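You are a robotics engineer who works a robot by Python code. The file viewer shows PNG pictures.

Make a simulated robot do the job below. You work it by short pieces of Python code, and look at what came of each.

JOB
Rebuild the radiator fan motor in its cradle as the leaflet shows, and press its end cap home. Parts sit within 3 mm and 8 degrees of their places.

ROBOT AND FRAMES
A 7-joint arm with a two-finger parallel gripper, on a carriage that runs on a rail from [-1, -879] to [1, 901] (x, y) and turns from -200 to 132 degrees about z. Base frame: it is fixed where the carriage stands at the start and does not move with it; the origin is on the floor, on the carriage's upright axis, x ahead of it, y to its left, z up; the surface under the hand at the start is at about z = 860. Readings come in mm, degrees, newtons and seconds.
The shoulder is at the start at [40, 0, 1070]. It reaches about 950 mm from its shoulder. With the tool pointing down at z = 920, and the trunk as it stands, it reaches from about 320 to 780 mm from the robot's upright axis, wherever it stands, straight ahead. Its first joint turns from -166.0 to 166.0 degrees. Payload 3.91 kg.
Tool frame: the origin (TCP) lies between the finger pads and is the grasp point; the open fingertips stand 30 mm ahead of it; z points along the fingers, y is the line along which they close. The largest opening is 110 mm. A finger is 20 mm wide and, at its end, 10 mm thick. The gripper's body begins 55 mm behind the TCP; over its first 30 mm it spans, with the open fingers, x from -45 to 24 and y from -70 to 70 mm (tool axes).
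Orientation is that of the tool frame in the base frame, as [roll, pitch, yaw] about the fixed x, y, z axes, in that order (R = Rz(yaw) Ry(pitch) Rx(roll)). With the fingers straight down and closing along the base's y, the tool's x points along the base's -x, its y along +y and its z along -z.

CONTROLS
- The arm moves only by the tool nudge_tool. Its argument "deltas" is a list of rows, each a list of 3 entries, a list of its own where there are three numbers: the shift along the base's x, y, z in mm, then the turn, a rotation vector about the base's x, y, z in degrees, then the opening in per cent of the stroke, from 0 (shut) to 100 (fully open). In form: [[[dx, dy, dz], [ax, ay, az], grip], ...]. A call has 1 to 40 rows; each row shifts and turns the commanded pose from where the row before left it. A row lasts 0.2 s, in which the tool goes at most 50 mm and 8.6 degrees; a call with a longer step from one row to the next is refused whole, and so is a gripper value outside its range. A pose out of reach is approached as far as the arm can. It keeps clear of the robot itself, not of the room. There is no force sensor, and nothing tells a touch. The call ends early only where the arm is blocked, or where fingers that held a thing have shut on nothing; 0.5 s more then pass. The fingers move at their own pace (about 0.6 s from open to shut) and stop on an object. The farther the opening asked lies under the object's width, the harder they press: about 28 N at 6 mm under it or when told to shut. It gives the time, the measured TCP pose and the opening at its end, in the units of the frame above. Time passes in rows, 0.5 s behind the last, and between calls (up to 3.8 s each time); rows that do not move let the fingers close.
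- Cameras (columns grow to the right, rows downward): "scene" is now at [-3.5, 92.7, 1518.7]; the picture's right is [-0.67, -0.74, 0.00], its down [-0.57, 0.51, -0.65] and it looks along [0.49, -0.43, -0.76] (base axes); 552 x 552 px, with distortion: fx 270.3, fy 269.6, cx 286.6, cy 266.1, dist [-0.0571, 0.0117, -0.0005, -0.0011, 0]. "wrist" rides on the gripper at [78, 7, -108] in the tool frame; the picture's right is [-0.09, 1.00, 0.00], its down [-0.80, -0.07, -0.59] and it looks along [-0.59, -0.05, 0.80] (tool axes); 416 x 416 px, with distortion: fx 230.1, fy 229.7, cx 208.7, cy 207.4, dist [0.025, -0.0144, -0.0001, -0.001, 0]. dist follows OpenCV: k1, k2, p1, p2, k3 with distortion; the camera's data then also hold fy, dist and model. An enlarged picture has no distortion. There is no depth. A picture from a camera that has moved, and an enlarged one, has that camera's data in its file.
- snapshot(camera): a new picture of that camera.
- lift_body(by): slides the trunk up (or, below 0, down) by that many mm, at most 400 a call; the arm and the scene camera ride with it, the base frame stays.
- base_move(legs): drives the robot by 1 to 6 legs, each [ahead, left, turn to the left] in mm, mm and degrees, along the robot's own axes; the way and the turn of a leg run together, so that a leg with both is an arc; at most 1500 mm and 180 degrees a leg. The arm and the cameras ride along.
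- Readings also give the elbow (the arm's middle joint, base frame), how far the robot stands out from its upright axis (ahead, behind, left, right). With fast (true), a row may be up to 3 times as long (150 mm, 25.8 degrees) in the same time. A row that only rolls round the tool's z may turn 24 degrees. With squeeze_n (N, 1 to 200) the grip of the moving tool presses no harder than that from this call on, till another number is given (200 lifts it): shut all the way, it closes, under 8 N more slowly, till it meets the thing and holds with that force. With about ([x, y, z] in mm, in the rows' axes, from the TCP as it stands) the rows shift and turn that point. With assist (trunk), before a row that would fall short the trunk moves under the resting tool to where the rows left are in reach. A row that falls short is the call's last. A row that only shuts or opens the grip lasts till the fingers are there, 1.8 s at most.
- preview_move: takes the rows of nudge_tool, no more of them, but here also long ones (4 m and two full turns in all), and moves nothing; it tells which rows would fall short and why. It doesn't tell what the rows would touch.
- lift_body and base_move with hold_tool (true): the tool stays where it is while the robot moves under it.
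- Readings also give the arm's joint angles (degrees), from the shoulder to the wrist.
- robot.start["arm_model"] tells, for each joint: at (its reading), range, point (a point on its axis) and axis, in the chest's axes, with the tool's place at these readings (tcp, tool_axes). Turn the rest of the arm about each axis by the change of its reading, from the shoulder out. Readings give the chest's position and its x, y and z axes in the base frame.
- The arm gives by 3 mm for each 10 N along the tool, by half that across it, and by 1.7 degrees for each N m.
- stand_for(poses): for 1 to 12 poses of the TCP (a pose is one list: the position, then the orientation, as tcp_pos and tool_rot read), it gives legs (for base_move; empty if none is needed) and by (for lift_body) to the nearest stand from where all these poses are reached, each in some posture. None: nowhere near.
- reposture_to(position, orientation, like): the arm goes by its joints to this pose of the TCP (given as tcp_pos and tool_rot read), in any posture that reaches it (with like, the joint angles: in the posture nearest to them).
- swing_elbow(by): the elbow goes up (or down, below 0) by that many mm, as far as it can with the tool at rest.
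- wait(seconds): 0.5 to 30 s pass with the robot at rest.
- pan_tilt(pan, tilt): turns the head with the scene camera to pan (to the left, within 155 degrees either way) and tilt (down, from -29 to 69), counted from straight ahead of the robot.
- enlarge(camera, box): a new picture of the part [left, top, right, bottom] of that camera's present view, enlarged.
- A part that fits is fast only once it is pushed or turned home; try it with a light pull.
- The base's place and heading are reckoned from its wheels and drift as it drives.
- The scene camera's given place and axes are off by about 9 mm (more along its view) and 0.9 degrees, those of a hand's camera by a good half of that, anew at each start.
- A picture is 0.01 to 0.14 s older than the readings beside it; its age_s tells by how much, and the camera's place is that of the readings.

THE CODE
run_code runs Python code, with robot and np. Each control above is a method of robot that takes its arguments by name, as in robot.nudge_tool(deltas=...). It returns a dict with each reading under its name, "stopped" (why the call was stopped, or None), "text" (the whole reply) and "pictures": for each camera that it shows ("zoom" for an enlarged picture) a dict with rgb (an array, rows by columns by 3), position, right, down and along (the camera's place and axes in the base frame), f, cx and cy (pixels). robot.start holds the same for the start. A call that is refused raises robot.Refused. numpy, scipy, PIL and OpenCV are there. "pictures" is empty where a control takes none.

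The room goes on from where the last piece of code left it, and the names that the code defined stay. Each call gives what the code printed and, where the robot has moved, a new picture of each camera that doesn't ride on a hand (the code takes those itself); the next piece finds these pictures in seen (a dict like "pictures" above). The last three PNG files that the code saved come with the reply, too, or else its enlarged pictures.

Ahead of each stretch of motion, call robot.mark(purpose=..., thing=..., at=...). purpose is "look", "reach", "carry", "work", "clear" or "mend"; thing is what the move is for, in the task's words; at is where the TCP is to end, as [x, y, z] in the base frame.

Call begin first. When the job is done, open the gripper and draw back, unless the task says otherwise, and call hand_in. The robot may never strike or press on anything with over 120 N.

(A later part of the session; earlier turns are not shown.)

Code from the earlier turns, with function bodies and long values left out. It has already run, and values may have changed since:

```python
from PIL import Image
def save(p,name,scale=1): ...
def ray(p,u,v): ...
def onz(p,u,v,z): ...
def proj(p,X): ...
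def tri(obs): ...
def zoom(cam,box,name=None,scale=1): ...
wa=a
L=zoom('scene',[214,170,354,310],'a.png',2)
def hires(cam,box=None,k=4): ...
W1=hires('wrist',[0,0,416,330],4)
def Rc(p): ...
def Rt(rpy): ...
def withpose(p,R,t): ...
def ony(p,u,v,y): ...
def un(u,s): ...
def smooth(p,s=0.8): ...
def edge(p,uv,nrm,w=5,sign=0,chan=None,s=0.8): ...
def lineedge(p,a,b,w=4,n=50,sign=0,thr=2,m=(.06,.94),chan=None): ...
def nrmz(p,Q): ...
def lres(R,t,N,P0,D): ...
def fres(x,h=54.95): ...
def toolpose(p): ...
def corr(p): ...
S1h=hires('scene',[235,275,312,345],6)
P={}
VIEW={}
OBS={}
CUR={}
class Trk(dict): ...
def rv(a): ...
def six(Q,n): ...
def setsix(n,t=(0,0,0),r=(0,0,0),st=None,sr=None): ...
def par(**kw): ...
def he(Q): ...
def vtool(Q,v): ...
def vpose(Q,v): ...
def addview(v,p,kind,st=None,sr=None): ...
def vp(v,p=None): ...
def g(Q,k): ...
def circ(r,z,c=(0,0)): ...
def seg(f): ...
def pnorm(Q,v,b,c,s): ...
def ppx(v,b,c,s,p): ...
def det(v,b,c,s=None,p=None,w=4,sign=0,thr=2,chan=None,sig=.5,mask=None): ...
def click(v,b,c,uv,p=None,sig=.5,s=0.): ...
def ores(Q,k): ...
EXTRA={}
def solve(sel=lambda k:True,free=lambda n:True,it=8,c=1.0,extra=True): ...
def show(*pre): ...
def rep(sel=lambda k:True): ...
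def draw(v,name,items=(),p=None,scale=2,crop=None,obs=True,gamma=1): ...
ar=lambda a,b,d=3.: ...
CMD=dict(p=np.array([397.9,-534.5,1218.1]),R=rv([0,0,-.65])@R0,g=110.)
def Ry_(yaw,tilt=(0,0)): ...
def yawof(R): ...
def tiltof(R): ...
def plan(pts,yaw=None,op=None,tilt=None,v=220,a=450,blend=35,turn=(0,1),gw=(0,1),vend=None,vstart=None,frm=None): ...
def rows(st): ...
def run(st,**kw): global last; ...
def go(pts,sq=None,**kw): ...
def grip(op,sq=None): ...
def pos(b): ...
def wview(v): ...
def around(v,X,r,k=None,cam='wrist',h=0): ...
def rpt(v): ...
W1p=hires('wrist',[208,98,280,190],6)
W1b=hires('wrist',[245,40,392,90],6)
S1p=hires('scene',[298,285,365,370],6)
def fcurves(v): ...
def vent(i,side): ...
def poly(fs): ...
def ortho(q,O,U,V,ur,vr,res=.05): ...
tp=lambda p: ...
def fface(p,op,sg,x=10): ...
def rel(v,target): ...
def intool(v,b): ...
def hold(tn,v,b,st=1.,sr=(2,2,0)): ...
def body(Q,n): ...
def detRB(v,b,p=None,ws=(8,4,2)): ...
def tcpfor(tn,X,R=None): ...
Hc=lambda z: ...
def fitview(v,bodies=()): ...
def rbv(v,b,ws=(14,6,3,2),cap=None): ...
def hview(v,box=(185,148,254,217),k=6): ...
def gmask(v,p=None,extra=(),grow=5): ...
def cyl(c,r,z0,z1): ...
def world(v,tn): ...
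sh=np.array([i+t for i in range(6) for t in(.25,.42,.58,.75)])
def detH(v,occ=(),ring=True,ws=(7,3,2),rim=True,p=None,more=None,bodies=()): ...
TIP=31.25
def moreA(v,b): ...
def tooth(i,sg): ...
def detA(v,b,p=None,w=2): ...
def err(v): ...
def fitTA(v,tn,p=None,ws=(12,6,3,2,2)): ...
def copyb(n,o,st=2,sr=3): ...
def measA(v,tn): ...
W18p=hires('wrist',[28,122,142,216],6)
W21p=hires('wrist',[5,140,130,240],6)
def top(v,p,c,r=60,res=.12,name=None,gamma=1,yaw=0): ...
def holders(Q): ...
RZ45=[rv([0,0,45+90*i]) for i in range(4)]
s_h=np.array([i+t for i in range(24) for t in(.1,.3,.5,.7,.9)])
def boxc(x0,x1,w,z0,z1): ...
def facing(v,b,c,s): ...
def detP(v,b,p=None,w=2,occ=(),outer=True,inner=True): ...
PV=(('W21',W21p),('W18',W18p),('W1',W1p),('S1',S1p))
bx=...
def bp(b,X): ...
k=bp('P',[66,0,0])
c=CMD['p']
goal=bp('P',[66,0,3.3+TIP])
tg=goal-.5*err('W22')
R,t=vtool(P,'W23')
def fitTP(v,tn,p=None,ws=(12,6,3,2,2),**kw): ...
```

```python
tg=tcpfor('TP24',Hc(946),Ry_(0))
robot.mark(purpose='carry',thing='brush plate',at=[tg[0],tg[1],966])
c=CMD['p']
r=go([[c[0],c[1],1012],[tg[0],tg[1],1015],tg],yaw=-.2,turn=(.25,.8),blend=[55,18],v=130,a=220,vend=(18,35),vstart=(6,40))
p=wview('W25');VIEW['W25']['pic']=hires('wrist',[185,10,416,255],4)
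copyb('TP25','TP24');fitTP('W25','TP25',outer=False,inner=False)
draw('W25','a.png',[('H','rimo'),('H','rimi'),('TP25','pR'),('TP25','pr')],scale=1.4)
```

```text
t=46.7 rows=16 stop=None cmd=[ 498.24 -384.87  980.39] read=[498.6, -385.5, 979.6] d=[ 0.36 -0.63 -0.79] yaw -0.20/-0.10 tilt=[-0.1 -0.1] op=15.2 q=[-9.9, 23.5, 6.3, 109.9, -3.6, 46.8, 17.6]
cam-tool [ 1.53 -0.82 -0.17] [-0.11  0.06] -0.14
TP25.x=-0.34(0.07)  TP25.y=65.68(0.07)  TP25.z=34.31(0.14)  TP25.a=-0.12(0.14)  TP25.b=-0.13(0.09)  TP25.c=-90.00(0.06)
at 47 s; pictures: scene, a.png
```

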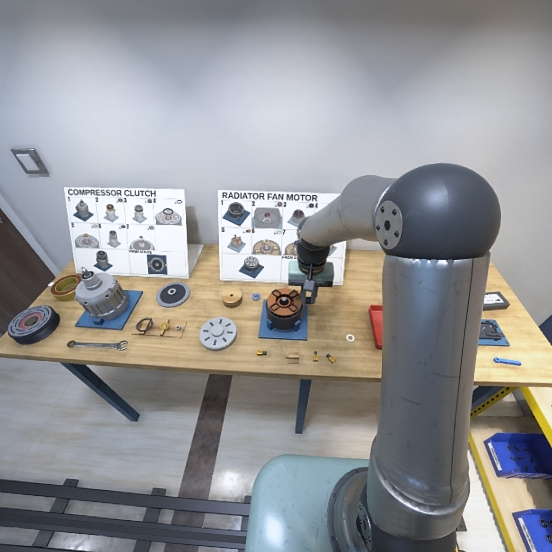

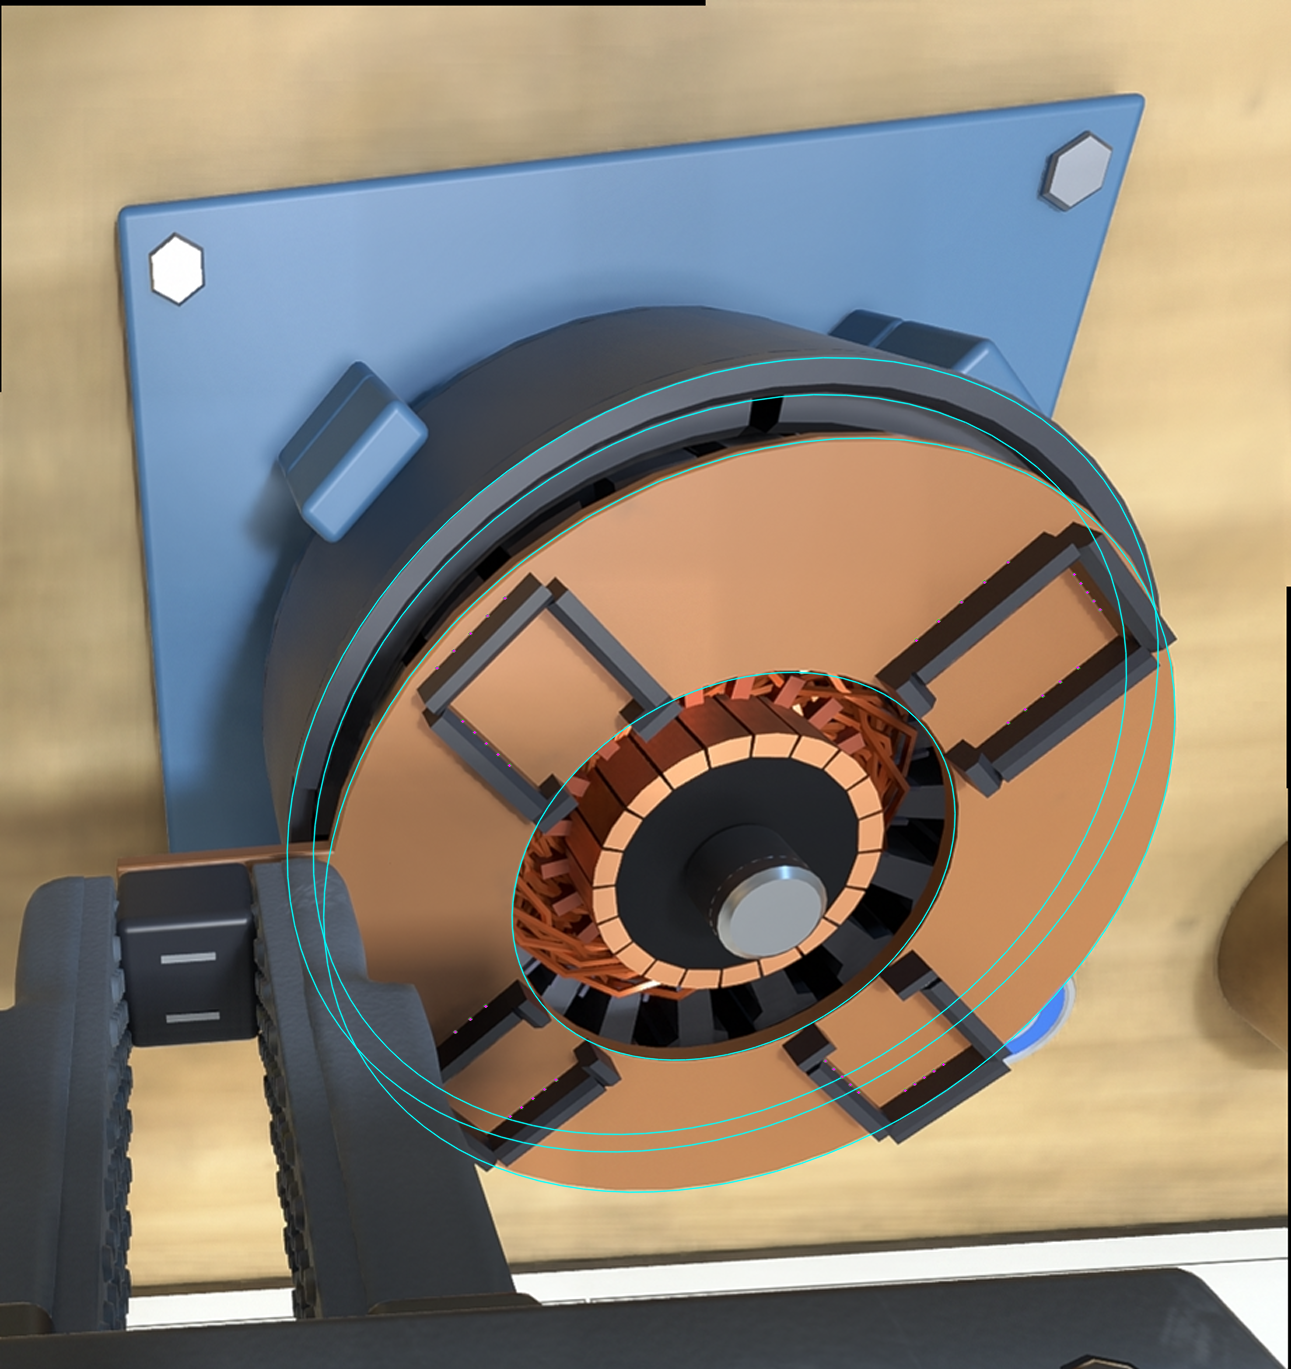

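```python
for k in [k for k in OBS if k[2]=='rimi']: OBS.pop(k)
par(h_Rn=53);CUR['rimn']=circ('h_Rn','h_zrim');EXTRA['rn']=lambda Q:np.array([(Q['h_Rn']-Q['h_Ro'])/.1])
def detH(v,occ=(),ws=(8,4,2),p=None,more=None,bodies=(),near=True):
    m=gmask(v,p,occ);m2=gmask(v,p,list(occ)+[cyl(pos('H'),54,878,P['h_zrim'])])
    for w in ws:
        for n in('NR','NL','FR','FL'):
            if det(v,'G','hex'+n,sh,p=p,w=w,sign=-1,chan=(1,0,-.3),thr=4,mask=m2)<14: OBS.pop((v,'G','hex'+n),None)
        c=vpose(P,v)[1]-pos('H');s=ar(-74,254,2.);k=c[0]*np.cos(np.radians(s))+c[1]*np.sin(np.radians(s))
        det(v,'H','rimo',s[k<50],p=p,w=w,thr=6,sign=1,mask=m,sig=.7)
        if near and w<=4 and (k>60).any(): det(v,'H','rimn',s[k>60],p=p,w=w,thr=4,sign=-1,mask=m,sig=.7)
        if more: more(w,m)
        fitview(v,bodies)
setsix('A2',Hc(955.8),(0,0,-5.5),st=1.5,sr=(2,2,5))
def mA(v,p=None):
    def f(w,m):
        m=gmask(v,p);det(v,'A2','comi',p=p,sign=1,w=w,chan=(1,0,-1),thr=8,mask=m)
        if w<=4: det(v,'A2','shaft',p=p,w=2,thr=4,mask=m,sig=1)
    return f
def measP(v,tn,bodies=()):
    X=world(v,tn)[1];detH(v,[cyl(X,50,X[2]-3,X[2]+5)],more=mA(v),bodies=bodies);rep(lambda k:k[0]==v)
def offP(v,tn):
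    rpt(v);R,t=world(v,tn);print('plate',t-Hc(0),'yaw',np.degrees(np.arctan2(R[1,0],R[0,0])),'tilt',np.degrees(R[:2,2]));return t-Hc(0)
measP('W25','TP25',('A2',));solve();show('A2','H.','h_','TP24','TP25');e=offP('W25','TP24');e=offP('W25','TP25')
draw('W25','a.png',scale=1.4)
```

```text
W25/TP25/hold n43 0.09; W25/G/hexNR n24 0.16; W25/G/hexNL n24 0.06; W25/H/rimo n14 0.24; W25/A2/comi n85 0.22; W25/H/rimn n35 0.17; W25/A2/shaft n71 0.36
A2.x=499.15(0.23)  A2.y=-318.63(0.19)  A2.z=955.46(0.37)  A2.a=-0.12(0.20)  A2.b=0.11(0.21)  A2.c=-5.95(4.97)
H.x=498.44(0.18)  H.y=-319.13(0.14)  H.c=-0.05(0.06)
h_bs=62.02(0.05)  h_zb=868.31(0.29)  h_zr=889.92(0.27)  h_ro=15.65(0.02)  h_ri=12.44(0.01)  h_zf=885.43(0.28)  h_rh=5.88(0.02)  h_zrim=932.85(0.27)  h_Ro=52.97(0.04)  h_Ri=49.58(0.04)  h_zm=926.85(0.00)  h_Rm=45.00(0.00)  h_hx=3.96(0.01)  h_Rn=52.98(0.07)
TP24.x=-0.27(0.16)  TP24.y=65.78(0.11)  TP24.z=34.46(0.27)  TP24.a=-0.14(0.07)  TP24.b=-0.10(0.06)  TP24.c=-89.93(0.07)
TP25.x=-0.40(0.18)  TP25.y=65.76(0.13)  TP25.z=34.46(0.30)  TP25.a=-0.03(0.15)  TP25.b=-0.23(0.09)  TP25.c=-90.00(0.07)
W25 tool [ 499.35 -385.95  979.95] -cmd [ 1.11 -1.08 -0.44] tilt [-0.12 -0.02] yaw -0.14
plate [  1.34  -1.12 945.35] yaw -90.06842093625201 tilt [-0.12  0.26]
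W25 tool [ 499.35 -385.95  979.95] -cmd [ 1.11 -1.08 -0.44] tilt [-0.12 -0.02] yaw -0.14
plate [  1.47  -1.13 945.35] yaw -90.1313619682441 tilt [-0.25  0.15]
at 47 s; pictures: a.png
```

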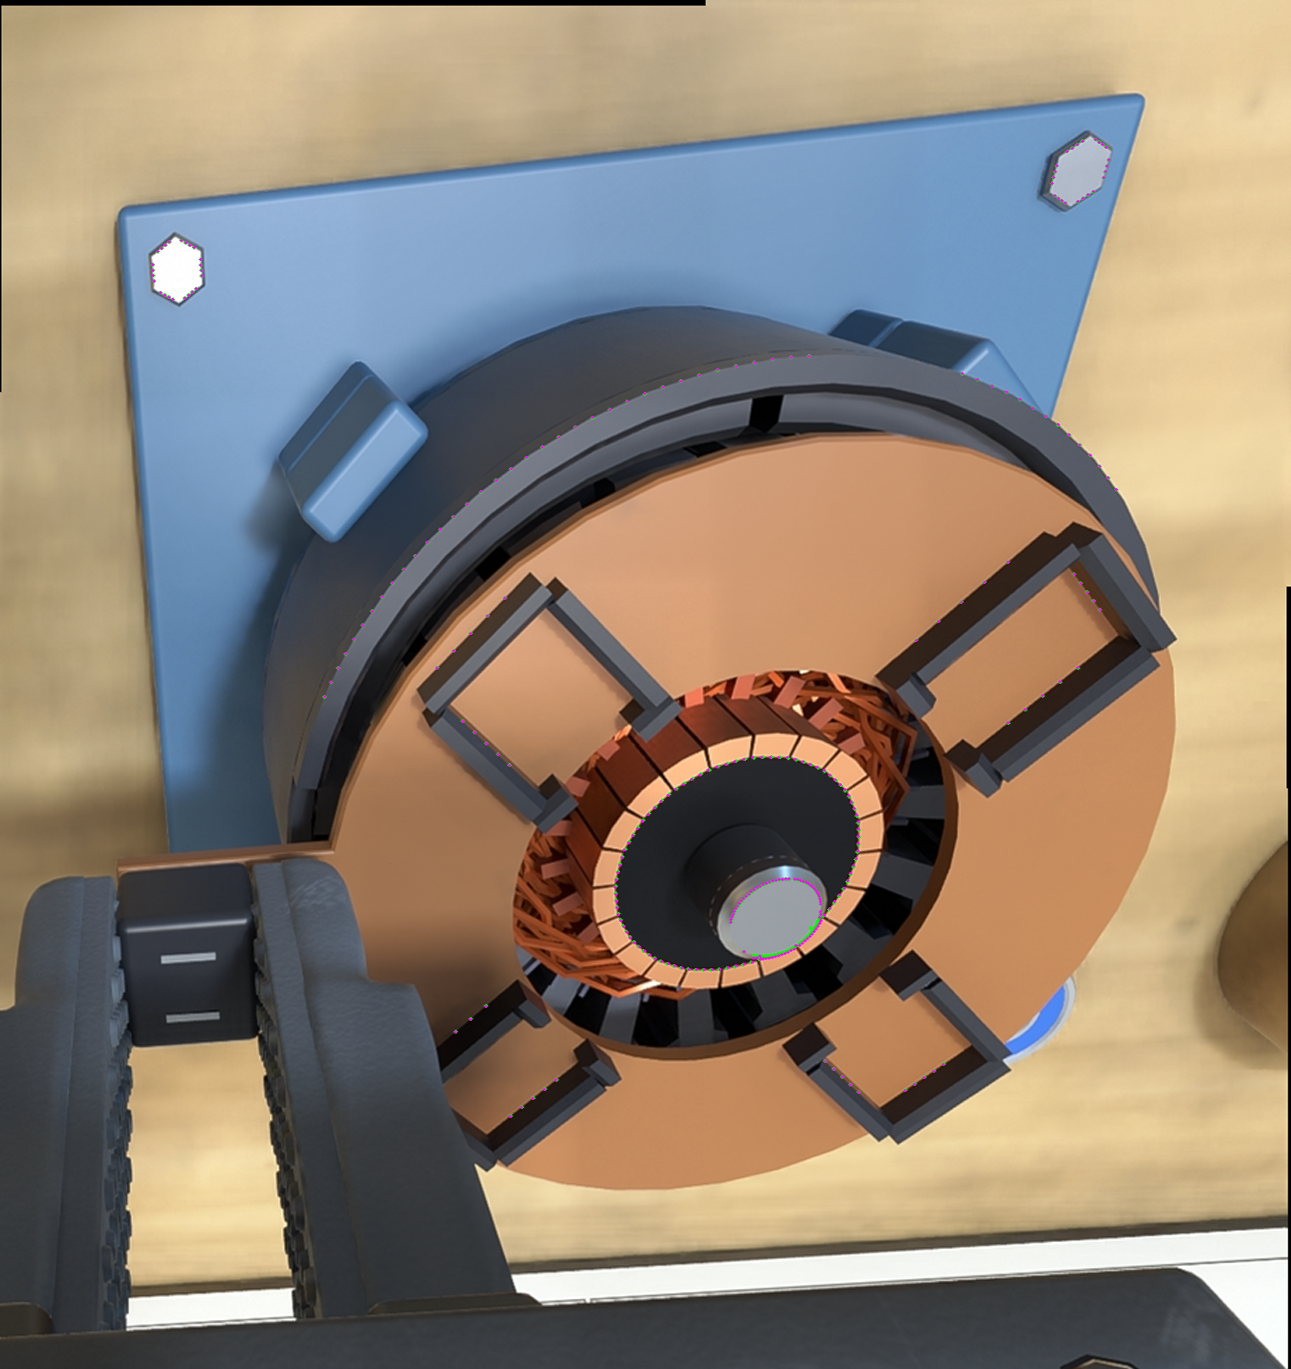

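```python
tg=CMD['p']+[-1.4*.65,1.12*.65,937.2-e[2]]
go([tg+[0,0,4],tg],v=20,a=100,blend=2)
wview('W26');VIEW['W26']['pic']=hires('wrist',[185,10,416,255],4);measP('W26','TP25');e=offP('W26','TP25')
draw('W26','a.png',[('TP25','pR'),('TP25','pr')],scale=1)
```

```text
t=47.8 rows=4 stop=None cmd=[ 497.33 -384.14  972.24] read=[497.0, -383.2, 972.5] d=[-0.33  0.94  0.26] yaw -0.20/-0.10 tilt=[-0.2 -0.1] op=15.2 q=[-10.2, 24.1, 6.2, 110.5, -3.8, 45.6, 18.0]
cam-tool [-0.1   0.16 -0.33] [-0.13 -0.07] -0.1
W26/G/hexNR n24 0.08; W26/G/hexNL n24 0.09; W26/H/rimo n7 0.34; W26/A2/comi n82 0.24; W26/H/rimn n35 0.16; W26/A2/shaft n74 0.38
W26 tool [ 497.26 -383.82  971.77] -cmd [-0.07  0.33 -0.48] tilt [-0.13 -0.01] yaw -0.14
plate [ -0.61   0.99 937.15] yaw -90.13436256126774 tilt [-0.24  0.17]
at 48 s; pictures: scene, a.png
```

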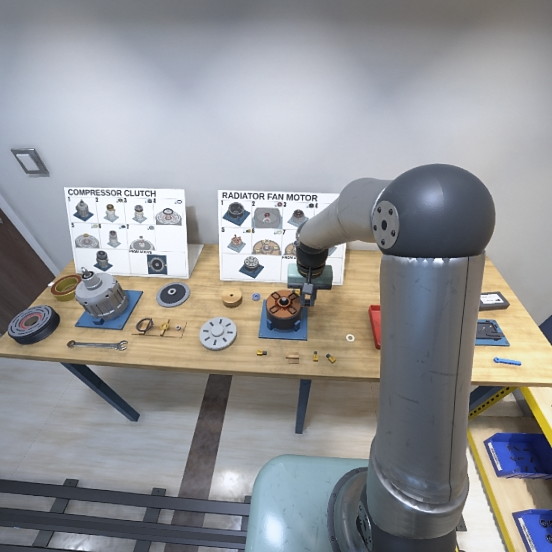

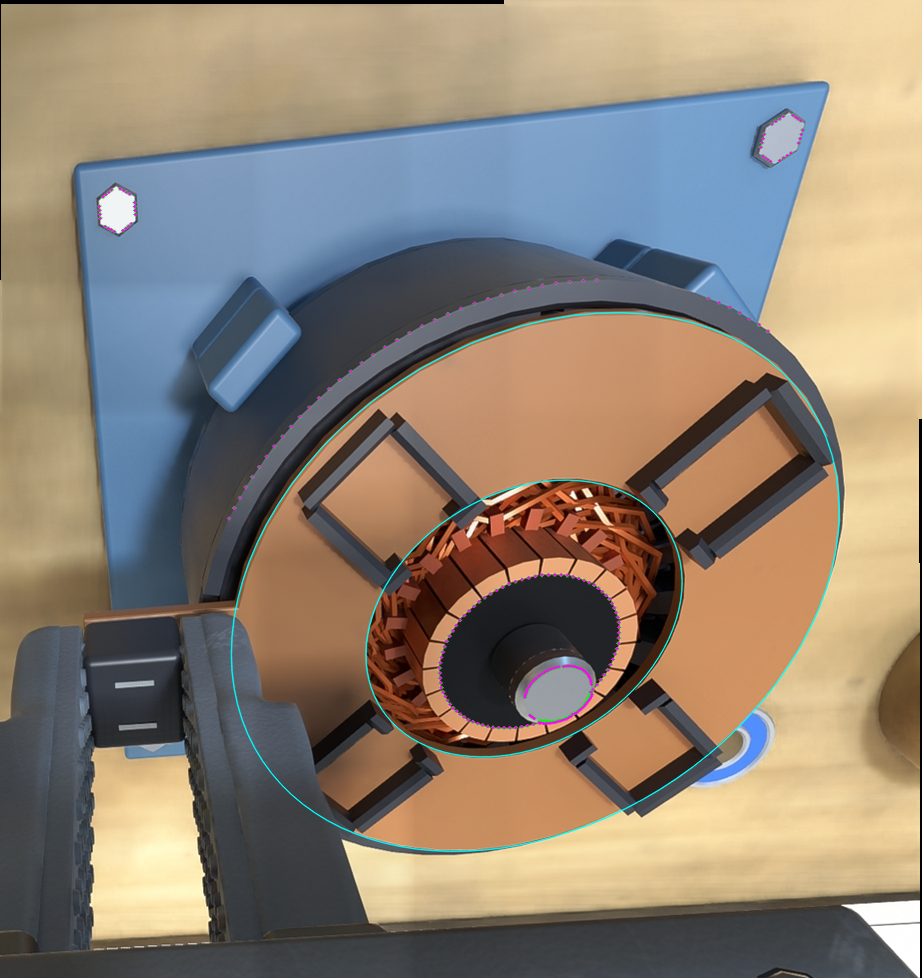

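```python
tg=CMD['p']+[.45,-.7,-3.6]
go([tg+[0,0,3],tg],v=8,a=100,blend=.3)
wview('W27');VIEW['W27']['pic']=hires('wrist',[185,10,416,255],4);copyb('TP27','TP25');fitTP('W27','TP27',ws=(6,3,2),outer=False,inner=False);measP('W27','TP27');e=offP('W27','TP27')
draw('W27','a.png',[('TP27','pR'),('TP27','pr')],scale=1)
```

```text
t=48.9 rows=3 stop=None cmd=[ 497.78 -384.84  968.64] read=[498.5, -385.9, 968.7] d=[ 0.72 -1.06  0.06] yaw -0.20/-0.10 tilt=[-0.1 -0.2] op=15.2 q=[-10.1, 24.5, 6.2, 110.5, -3.8, 45.2, 17.9]
cam-tool [0.95 0.8  0.07] [-0.08  0.07] -0.21
TP27.x=-0.38(0.07)  TP27.y=65.75(0.07)  TP27.z=34.45(0.14)  TP27.a=-0.05(0.14)  TP27.b=-0.22(0.09)  TP27.c=-89.99(0.06)
W27/TP27/hold n43 0.09; W27/G/hexNR n24 0.14; W27/G/hexNL n24 0.08; W27/H/rimo n17 0.20; W27/A2/comi n81 0.23; W27/H/rimn n35 0.21; W27/A2/shaft n77 0.33
W27 tool [ 498.36 -384.76  968.91] -cmd [0.58 0.08 0.26] tilt [-0.11 -0.05] yaw -0.15
plate [  0.5    0.05 934.34] yaw -90.13830244328288 tilt [-0.27  0.16]
at 49 s; pictures: scene, a.png
```

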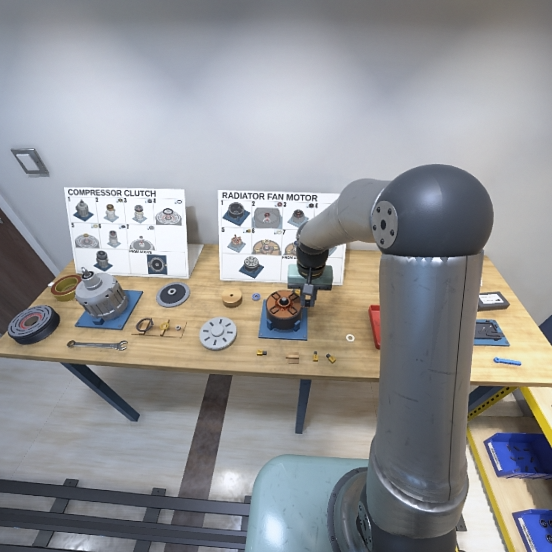

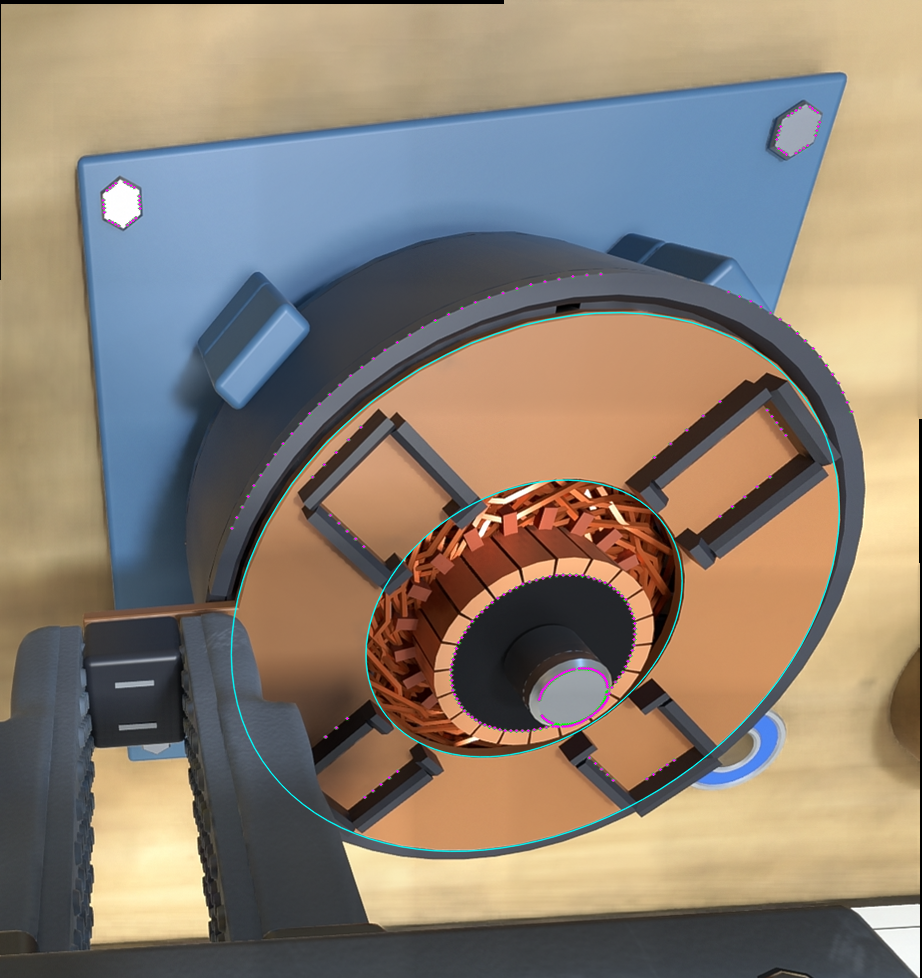

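```python
par(h_zm=928,h_Rm=45)
for w in(4,2):
    for v in('W10','W15','W5','W1'): det(v,'H','magi',sign=1,w=w,thr=1.5,mask=gmask(v))
    solve(sel=lambda k:k[2]=='magi',free=lambda n:n in('h_zm','h_Rm'),extra=False)
print(P['h_zm'],P['h_Rm']);rep(lambda k:k[2]=='magi')
for k in [k for k in OBS if k[2]=='magi']: OBS.pop(k)
go([CMD['p']+[-.2,0,-3.0]],v=8,a=100)
wview('W28');VIEW['W28']['pic']=hires('wrist',[185,10,416,255],4);copyb('TP28','TP25');fitTP('W28','TP28',ws=(6,3,2),outer=False,inner=False);measP('W28','TP28');e=offP('W28','TP28')
draw('W28','a.png',[('TP28','pR'),('TP28','pr')],scale=1)
```

```text
927.2672687815674 44.855444687069706
W10/H/magi n21 0.58; W15/H/magi n5 1.07; W5/H/magi n24 0.59; W1/H/magi n60 1.02
t=49.7 rows=3 stop=None cmd=[ 497.58 -384.84  965.64] read=[498.6, -383.5, 967.4] d=[1.02 1.34 1.76] yaw -0.20/-0.10 tilt=[-0.1 -0.2] op=15.2 q=[-10.2, 24.7, 6.2, 110.6, -3.8, 44.9, 17.9]
cam-tool [ 0.86 -0.09  1.24] [-0.09  0.02] -0.2
TP28.x=-0.38(0.07)  TP28.y=65.75(0.07)  TP28.z=34.42(0.14)  TP28.a=-0.04(0.14)  TP28.b=-0.22(0.09)  TP28.c=-89.99(0.06)
W28/TP28/hold n43 0.10; W28/G/hexNR n24 0.09; W28/G/hexNL n24 0.09; W28/G/hexFR n14 0.16; W28/H/rimo n21 0.23; W28/A2/comi n81 0.24; W28/H/rimn n35 0.19; W28/A2/shaft n76 0.34
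W28 tool [ 498.42 -384.47  966.69] -cmd [0.85 0.37 1.05] tilt [-0.1  -0.03] yaw -0.13
plate [  0.53   0.35 932.15] yaw -90.11748706485895 tilt [-0.25  0.14]
at 50 s; pictures: scene, a.png
```

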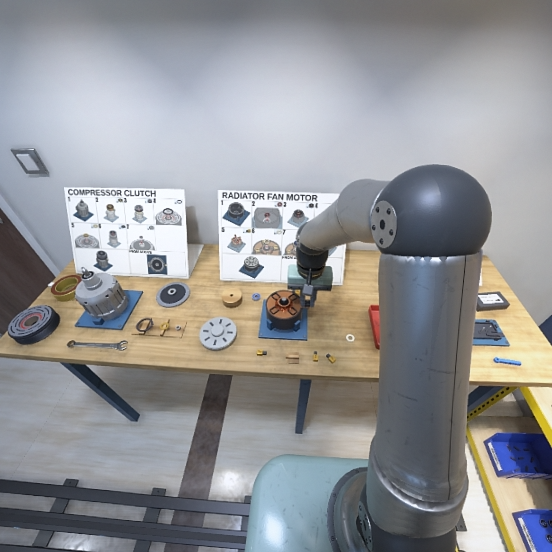

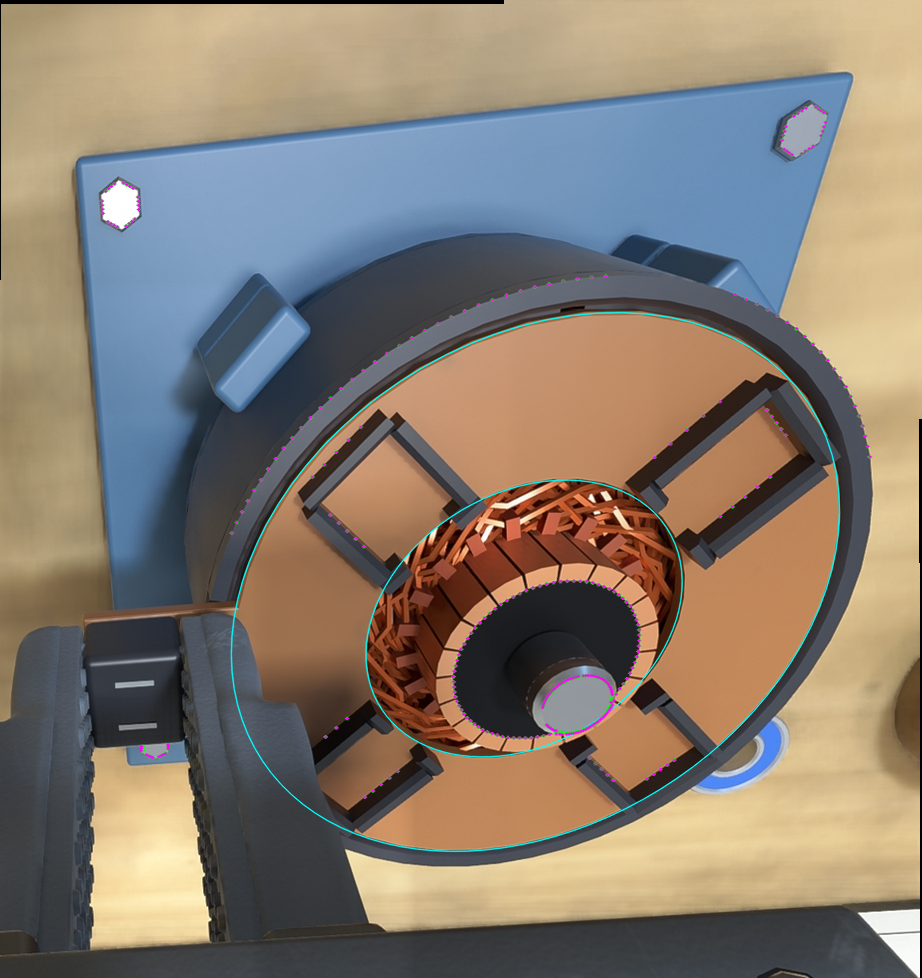

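```python
robot.mark(purpose='clear',thing='brush plate',at=[497.6,-384.8,990])
grip(25)
wview('W29');VIEW['W29']['pic']=hires('wrist',[185,10,416,255],4)
R,t=world('W28','TP28');setsix('P2',t,(0,0,-90.1),st=2,sr=2)
detH('W29',[cyl(t,50,t[2]-3,t[2]+5)],more=mA('W29'));fitTP('W29','P2',ws=(8,4,2,2),outer=False,inner=False);print(pos('P2')-Hc(0));rpt('W29')
draw('W29','a.png',[('P2','pR'),('P2','pr')],scale=1)
q=vp('W1',W1);B0={}
B0['B1']=onz(q,1028,268,870);B0['B2']=onz(q,1133,263,870);B0['B3']=onz(q,1500,241,870);B0['B4']=onz(vp('W15'),*un((493,661),1.2),870);print(B0)
ims=[[top('W1',W1b,B0['B1'],25,.125),top('W1',W1b,B0['B2'],25,.125),top('W5',None,B0['B3'],25,.125),top('W15',None,B0['B4'],25,.125)],
     [top('S1',S1p,B0['B1'],25,.125),top('S1',S1p,B0['B2'],25,.125),top('W1',W1b,B0['B3'],25,.125),top('S1',S1h,B0['B4'],25,.125)]]
Image.fromarray(np.vstack([np.hstack(r) for r in ims])).save('b.png')
```

```text
t=50.5 rows=1 stop=None cmd=[ 497.58 -384.84  965.64] read=[498.6, -383.4, 967.4] d=[1.02 1.44 1.76] yaw -0.20/-0.10 tilt=[-0.1 -0.1] op=24.8 q=[-10.1, 24.7, 6.2, 110.6, -3.8, 44.9, 17.9]
cam-tool [ 0.83 -0.12  1.11] [-0.06  0.04] -0.19
P2.x=498.93(0.07)  P2.y=-318.78(0.07)  P2.z=931.95(0.15)  P2.a=0.04(0.16)  P2.b=-0.04(0.09)  P2.c=-90.13(0.05)
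[  0.49   0.35 931.95]
W29 tool [ 498.45 -384.44  966.58] -cmd [0.87 0.4  0.93] tilt [-0.07 -0.02] yaw -0.12
{'B1': array([ 370.73, -455.33,  870.  ]), 'B2': array([ 373.44, -411.28,  870.  ]), 'B3': array([ 381.1 , -260.07,  870.  ]), 'B4': array([ 604.14, -356.98,  870.  ])}
at 51 s; pictures: scene, a.png, b.png
```

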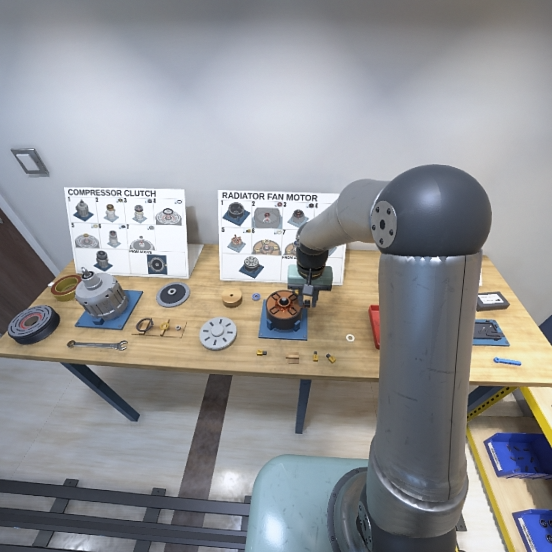

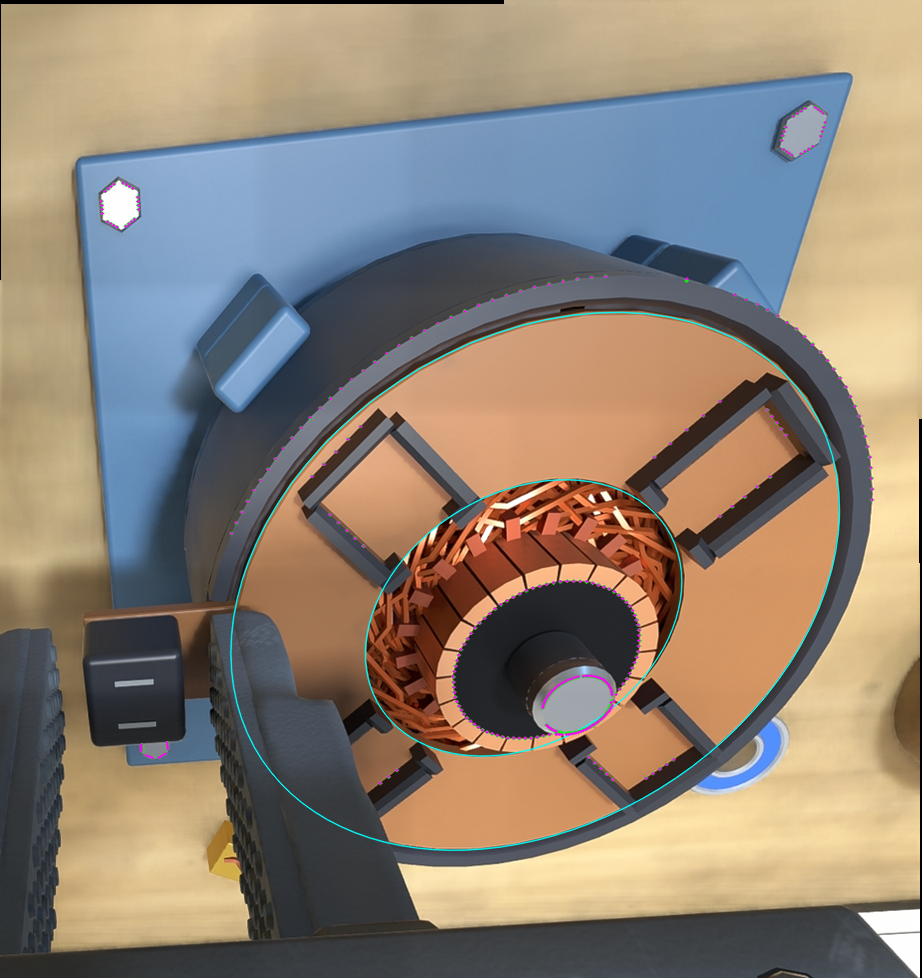

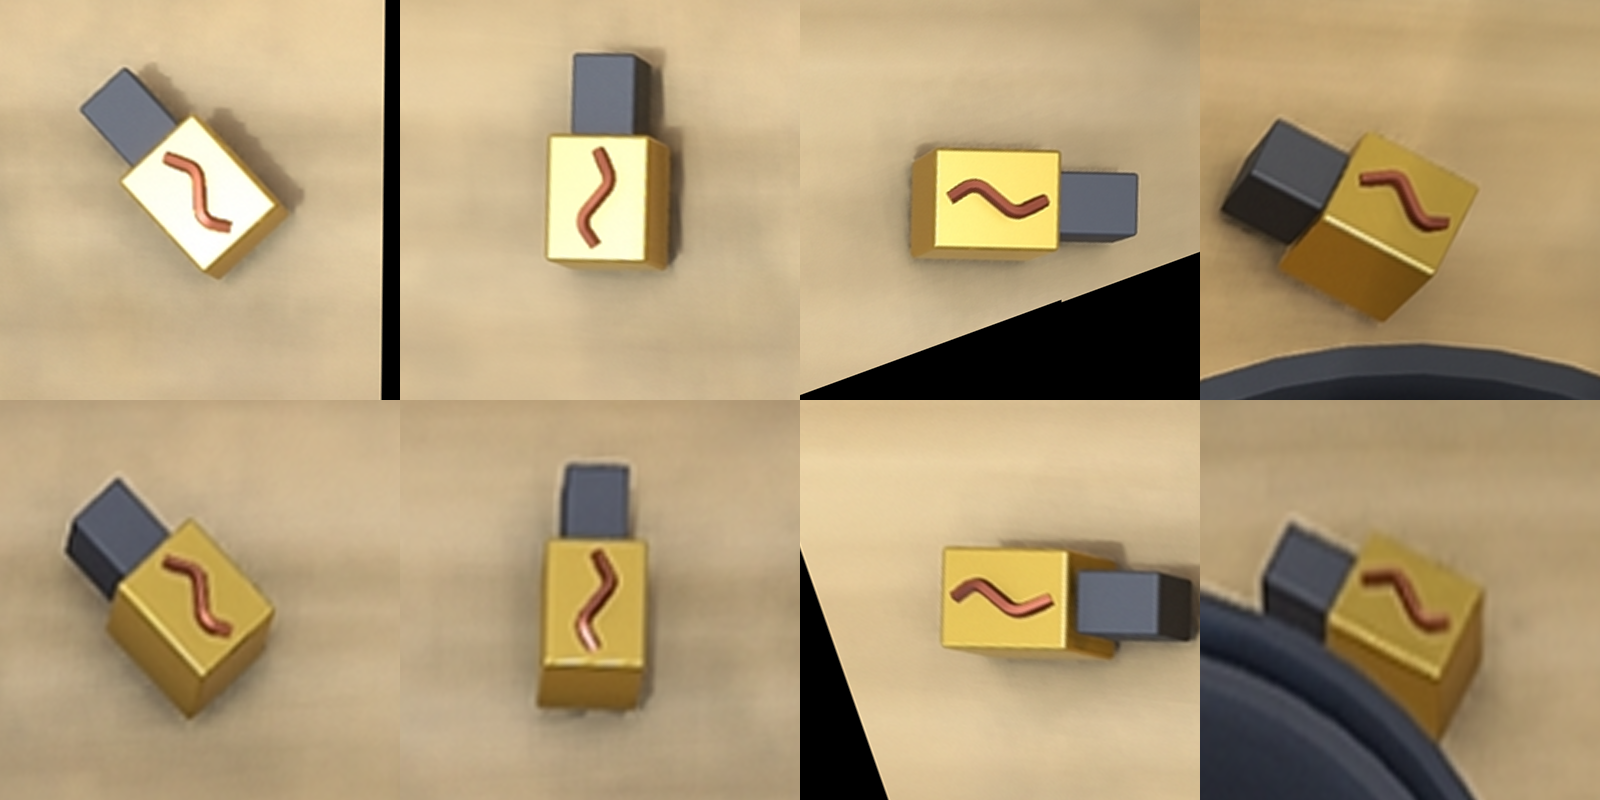

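```python
par(b_l=(8,.5),b_w=(6.4,.5),b_h=(10.5,1.5),b_cl=(18,1),b_cw=(4,.5),b_cz=(-1,1))
ng=lambda k:(lambda Q:-Q[k])
CUR['bb']=boxc(ng('b_l'),'b_l','b_w',ng('b_h'),0);CUR['bc']=boxc('b_l','b_cl','b_cw',-9,'b_cz')
for n,y in dict(B1=42,B2=-.5,B3=-90.5,B4=62.5).items(): setsix(n,B0[n]-[0,0,1],(0,0,y),st=2,sr=(0,0,3))
EXTRA['bz']=lambda Q:np.array([(Q[n+'.z']-Q['b_h']-Q['zt'])/.1 for n in('B1','B2','B3','B4')]+[(Q['P.z']-3-Q['zt'])/.15,(Q['RB.z']-6.5-Q['zt'])/.2])
par(zt=858.4)
tt=np.linspace(.12,.88,9)
def detB(v,b,p=None,w=2,occ=(),bottom=True,grow=3):
    m=gmask(v,p,occ,grow=grow)
    s=np.array([i+t for i in range(4) for t in tt]);f=facing(v,b,'bb',s)
    sb=s[(f>.1)&((s<1)|(s>2))]+4 if bottom else []
    det(v,b,'bb',np.r_[s[f<0],sb],p=p,w=w,chan=(.7,.3,-1),sign=-1,thr=3,mask=m)
    s=np.array([i+t for i in range(3) for t in tt]);s=s[(s>.3)&(s<2.7)];f=facing(v,b,'bc',s)
    det(v,b,'bc',s[f<0],p=p,w=w,thr=4,mask=m)
BV=[('W1',W1b,'B1'),('W1',W1b,'B2'),('W1',W1b,'B3'),('W5',None,'B3'),('W15',None,'B4'),('S1',S1p,'B1'),('S1',S1p,'B2'),('S1',S1h,'B3'),('W0',wa,'B3')]
VIEW['W0']['op']=109.9
for w in(3,2):
    for v,p,b in BV: detB(v,b,p,w)
    solve()
show('B1','B2','B3','B4','b_','zt','P2','A2');rep(lambda k:k[1][0]=='B')
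print('leaflet',onz(vp('S1',L),*un((50,868),2),858.4),ony(vp('S1',L),*un((32,160),2),-86))
par(p_h=5,p_f=27.5)
def htop(Q):
    S=[]
    for i in range(4):
        wo,bo=Q['p_wo'],Q['p_bo']
        for a in([[29,-wo],[42,-wo]],[[bo,-6],[bo,6]],[[42,wo],[29,wo]]): S.append(np.c_[np.array(a,float),[Q['p_h']]*2]@RZ45[i].T)
    return S
CUR['htop']=poly(htop);s_t=np.array([i+t for i in range(12) for t in(.1,.3,.5,.7,.9)])
for w in(6,3):
    for v,p in(('W21',W21p),('W22',None),('W18',W18p)): det(v,'P','htop',s_t[facing(v,'P','htop',s_t)<-.1],p=p,sign=1,chan=(1,0,-.6),w=w,thr=6,mask=gmask(v,p))
    solve(sel=lambda k:k[2]=='htop',free=lambda n:n=='p_h',extra=False)
show('p_h');rep(lambda k:k[2]=='htop')
ims=[top(v,p,bp('P',RZ45[i]@[36,0,0]),16,.08,gamma=.6,yaw=P['P.c']+45+90*i) for v,p in(('W22',None),('W21',W21p)) for i in range(4)]
Image.fromarray(np.vstack([np.hstack(ims[:4]),np.hstack(ims[4:])])).save('a.png')
```

```text
B1.x=371.68(0.21)  B1.y=-454.80(0.18)  B1.z=868.72(0.29)  B1.c=42.24(0.23)
B2.x=373.98(0.20)  B2.y=-410.59(0.17)  B2.z=868.62(0.28)  B2.c=-1.65(0.22)
B3.x=381.33(0.17)  B3.y=-260.01(0.15)  B3.z=868.72(0.27)  B3.c=-90.99(0.17)
B4.x=604.59(0.22)  B4.y=-357.65(0.20)  B4.z=868.66(0.29)  B4.c=62.65(0.38)
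b_l=7.96(0.03)  b_w=6.38(0.03)  b_h=10.11(0.12)  b_cl=18.40(0.05)  b_cw=4.05(0.05)  b_cz=-1.67(0.14)
zt=858.54(0.27)
P2.x=498.96(0.19)  P2.y=-318.75(0.15)  P2.z=931.92(0.30)  P2.a=0.07(0.16)  P2.b=-0.05(0.09)  P2.c=-90.11(0.07)
A2.x=499.08(0.25)  A2.y=-318.67(0.19)  A2.z=955.61(0.37)  A2.a=-0.06(0.10)  A2.b=0.08(0.10)  A2.c=-3.63(3.44)
W1/B1/bb n27 0.29; W1/B1/bc n16 0.07; W1/B2/bb n27 0.34; W1/B2/bc n16 0.10; W1/B3/bb n18 0.08; W1/B3/bc n7 0.80; W5/B3/bb n36 0.16; W5/B3/bc n16 0.09; W15/B4/bb n27 0.04; W15/B4/bc n7 0.08; S1/B1/bb n36 0.15; S1/B1/bc n16 0.08; S1/B2/bb n27 0.12; S1/B2/bc n16 0.17; S1/B3/bb n18 0.05; S1/B3/bc n7 0.11; W0/B3/bb n33 0.34; W0/B3/bc n16 0.11
leaflet [650.46 -87.12 858.4 ] [ 805.11  -86.   1118.73]
p_h=5.57(0.02)
W21/P/htop n30 0.27; W22/P/htop n22 0.30; W18/P/htop n30 0.20
at 51 s; pictures: a.png
```

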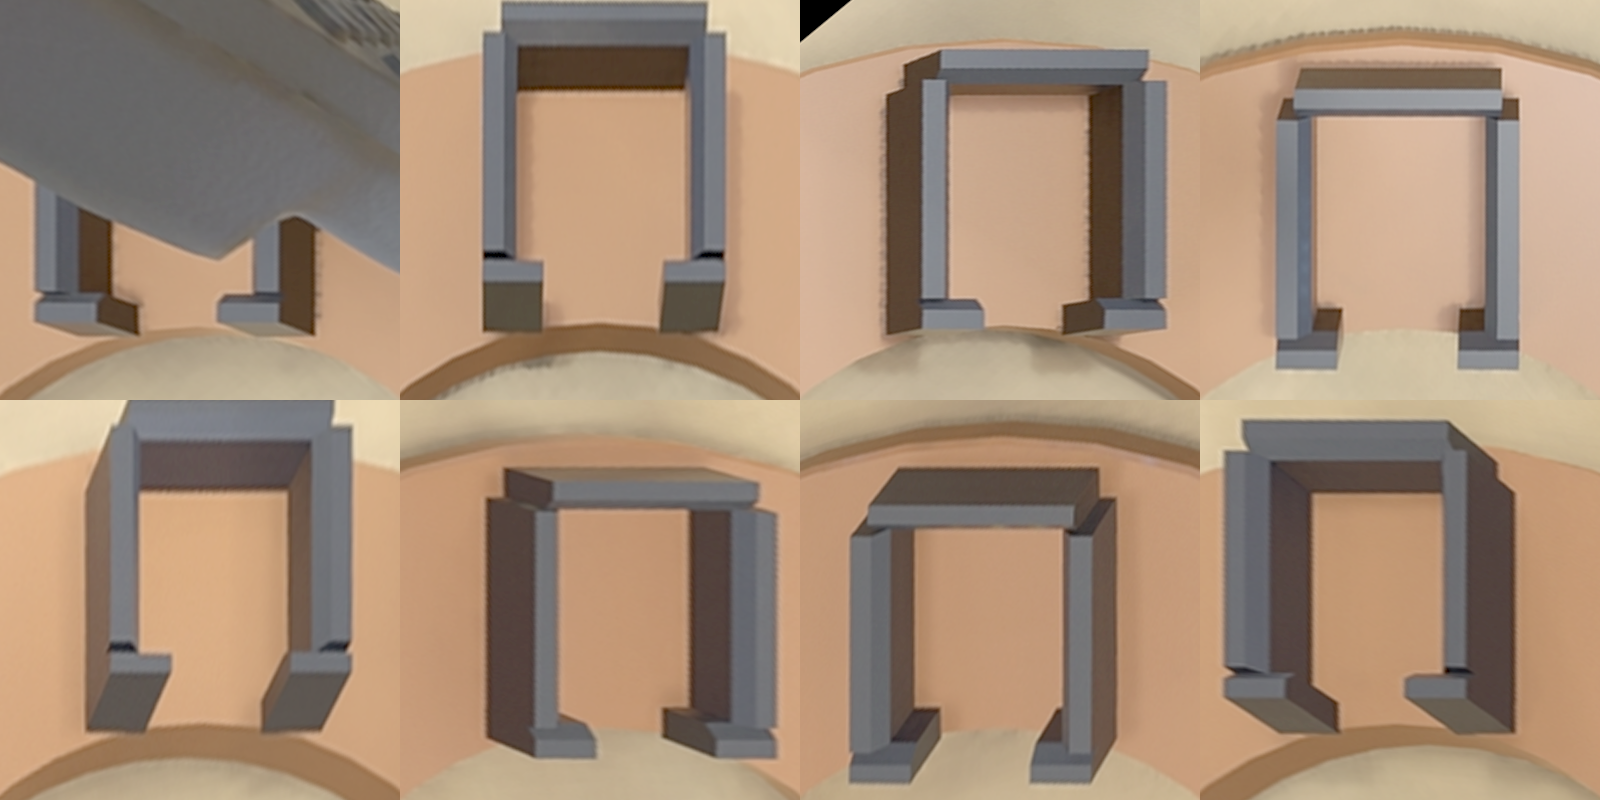

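```python
cnt=[30]
def nv(): cnt[0]+=1; return 'W%d'%cnt[0]
BIAS=np.array([.2,-.5,-.4])
def atB(b):
    v=nv();wview(v);VIEW[v]['pic']=hires('wrist',(185,152,254,221),6)
    q=vp(v);im=VIEW[v]['pic']['rgb'].astype(float)
    for w in(22,10,5,3,2): detB(v,b,w=w,bottom=w<8);fitview(v)
    rpt(v);R,t=vtool(P,v);print('in tool',intool(v,b),'yaw diff',P[b+'.c']-yawof(R));rep(lambda k:k[0]==v)
    draw(v,'a.png',[(b,'bb',np.linspace(0,3.999,41))]);return v
def heldB(v0,b):
    v=nv();wview(v);VIEW[v]['pic']=hires('wrist',(185,152,254,221),6);tn='T'+b+v
    hold(tn,v0,b);c=90*round(P[tn+'.c']/90);setsix(tn,[P[tn+'.x'],0,P[tn+'.z']],(0,0,c),st=(1,.1,.3),sr=(.2,1,.2))
    fitTB(v,tn);draw(v,'b.png',[(tn,'bb',np.linspace(0,3.999,41))]);return tn
def fitTB(v,tn,p=None):
    for w in(8,4,2): detB(v,tn,p,w=w,grow=1);solve(sel=lambda k:k[:2]==(v,tn),free=lambda n:n.startswith(tn+'.'),extra=False)
    show(tn+'.');rep(lambda k:k[:2]==(v,tn))
b='B2';tg=pos(b)+[0,0,TIP-7]-BIAS;c=CMD['p']
robot.mark(purpose='reach',thing='first brush',at=tg.tolist())
go([[c[0],c[1],1002],[tg[0],tg[1],975],tg],yaw=P[b+'.c'],op=25,blend=[22,45],turn=(.15,.8),v=190,a=350,vend=(14,40))
vb=atB(b)
```

```text
t=52.9 rows=10 stop=None cmd=[ 373.78 -410.09  893.27] read=[373.1, -409.4, 893.0] d=[-0.68  0.69 -0.27] yaw -1.65/-1.40 tilt=[-0.1  0.2] op=24.8 q=[-11.5, 20.6, 5.2, 136.2, -4.6, 23.4, 21.3]
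cam-tool [ 0.46 -0.14 -0.68] [-0.02  0.09] -1.46
W31 tool [ 373.32 -410.31  891.97] -cmd [-0.45 -0.22 -1.3 ] tilt [-0.07  0.15] yaw -1.5
in tool [-0.72 -0.23 23.35] yaw diff -0.15918830612578216
W31/B2/bb n36 0.50; W31/B2/bc n23 0.23
at 53 s; pictures: scene, a.png
```

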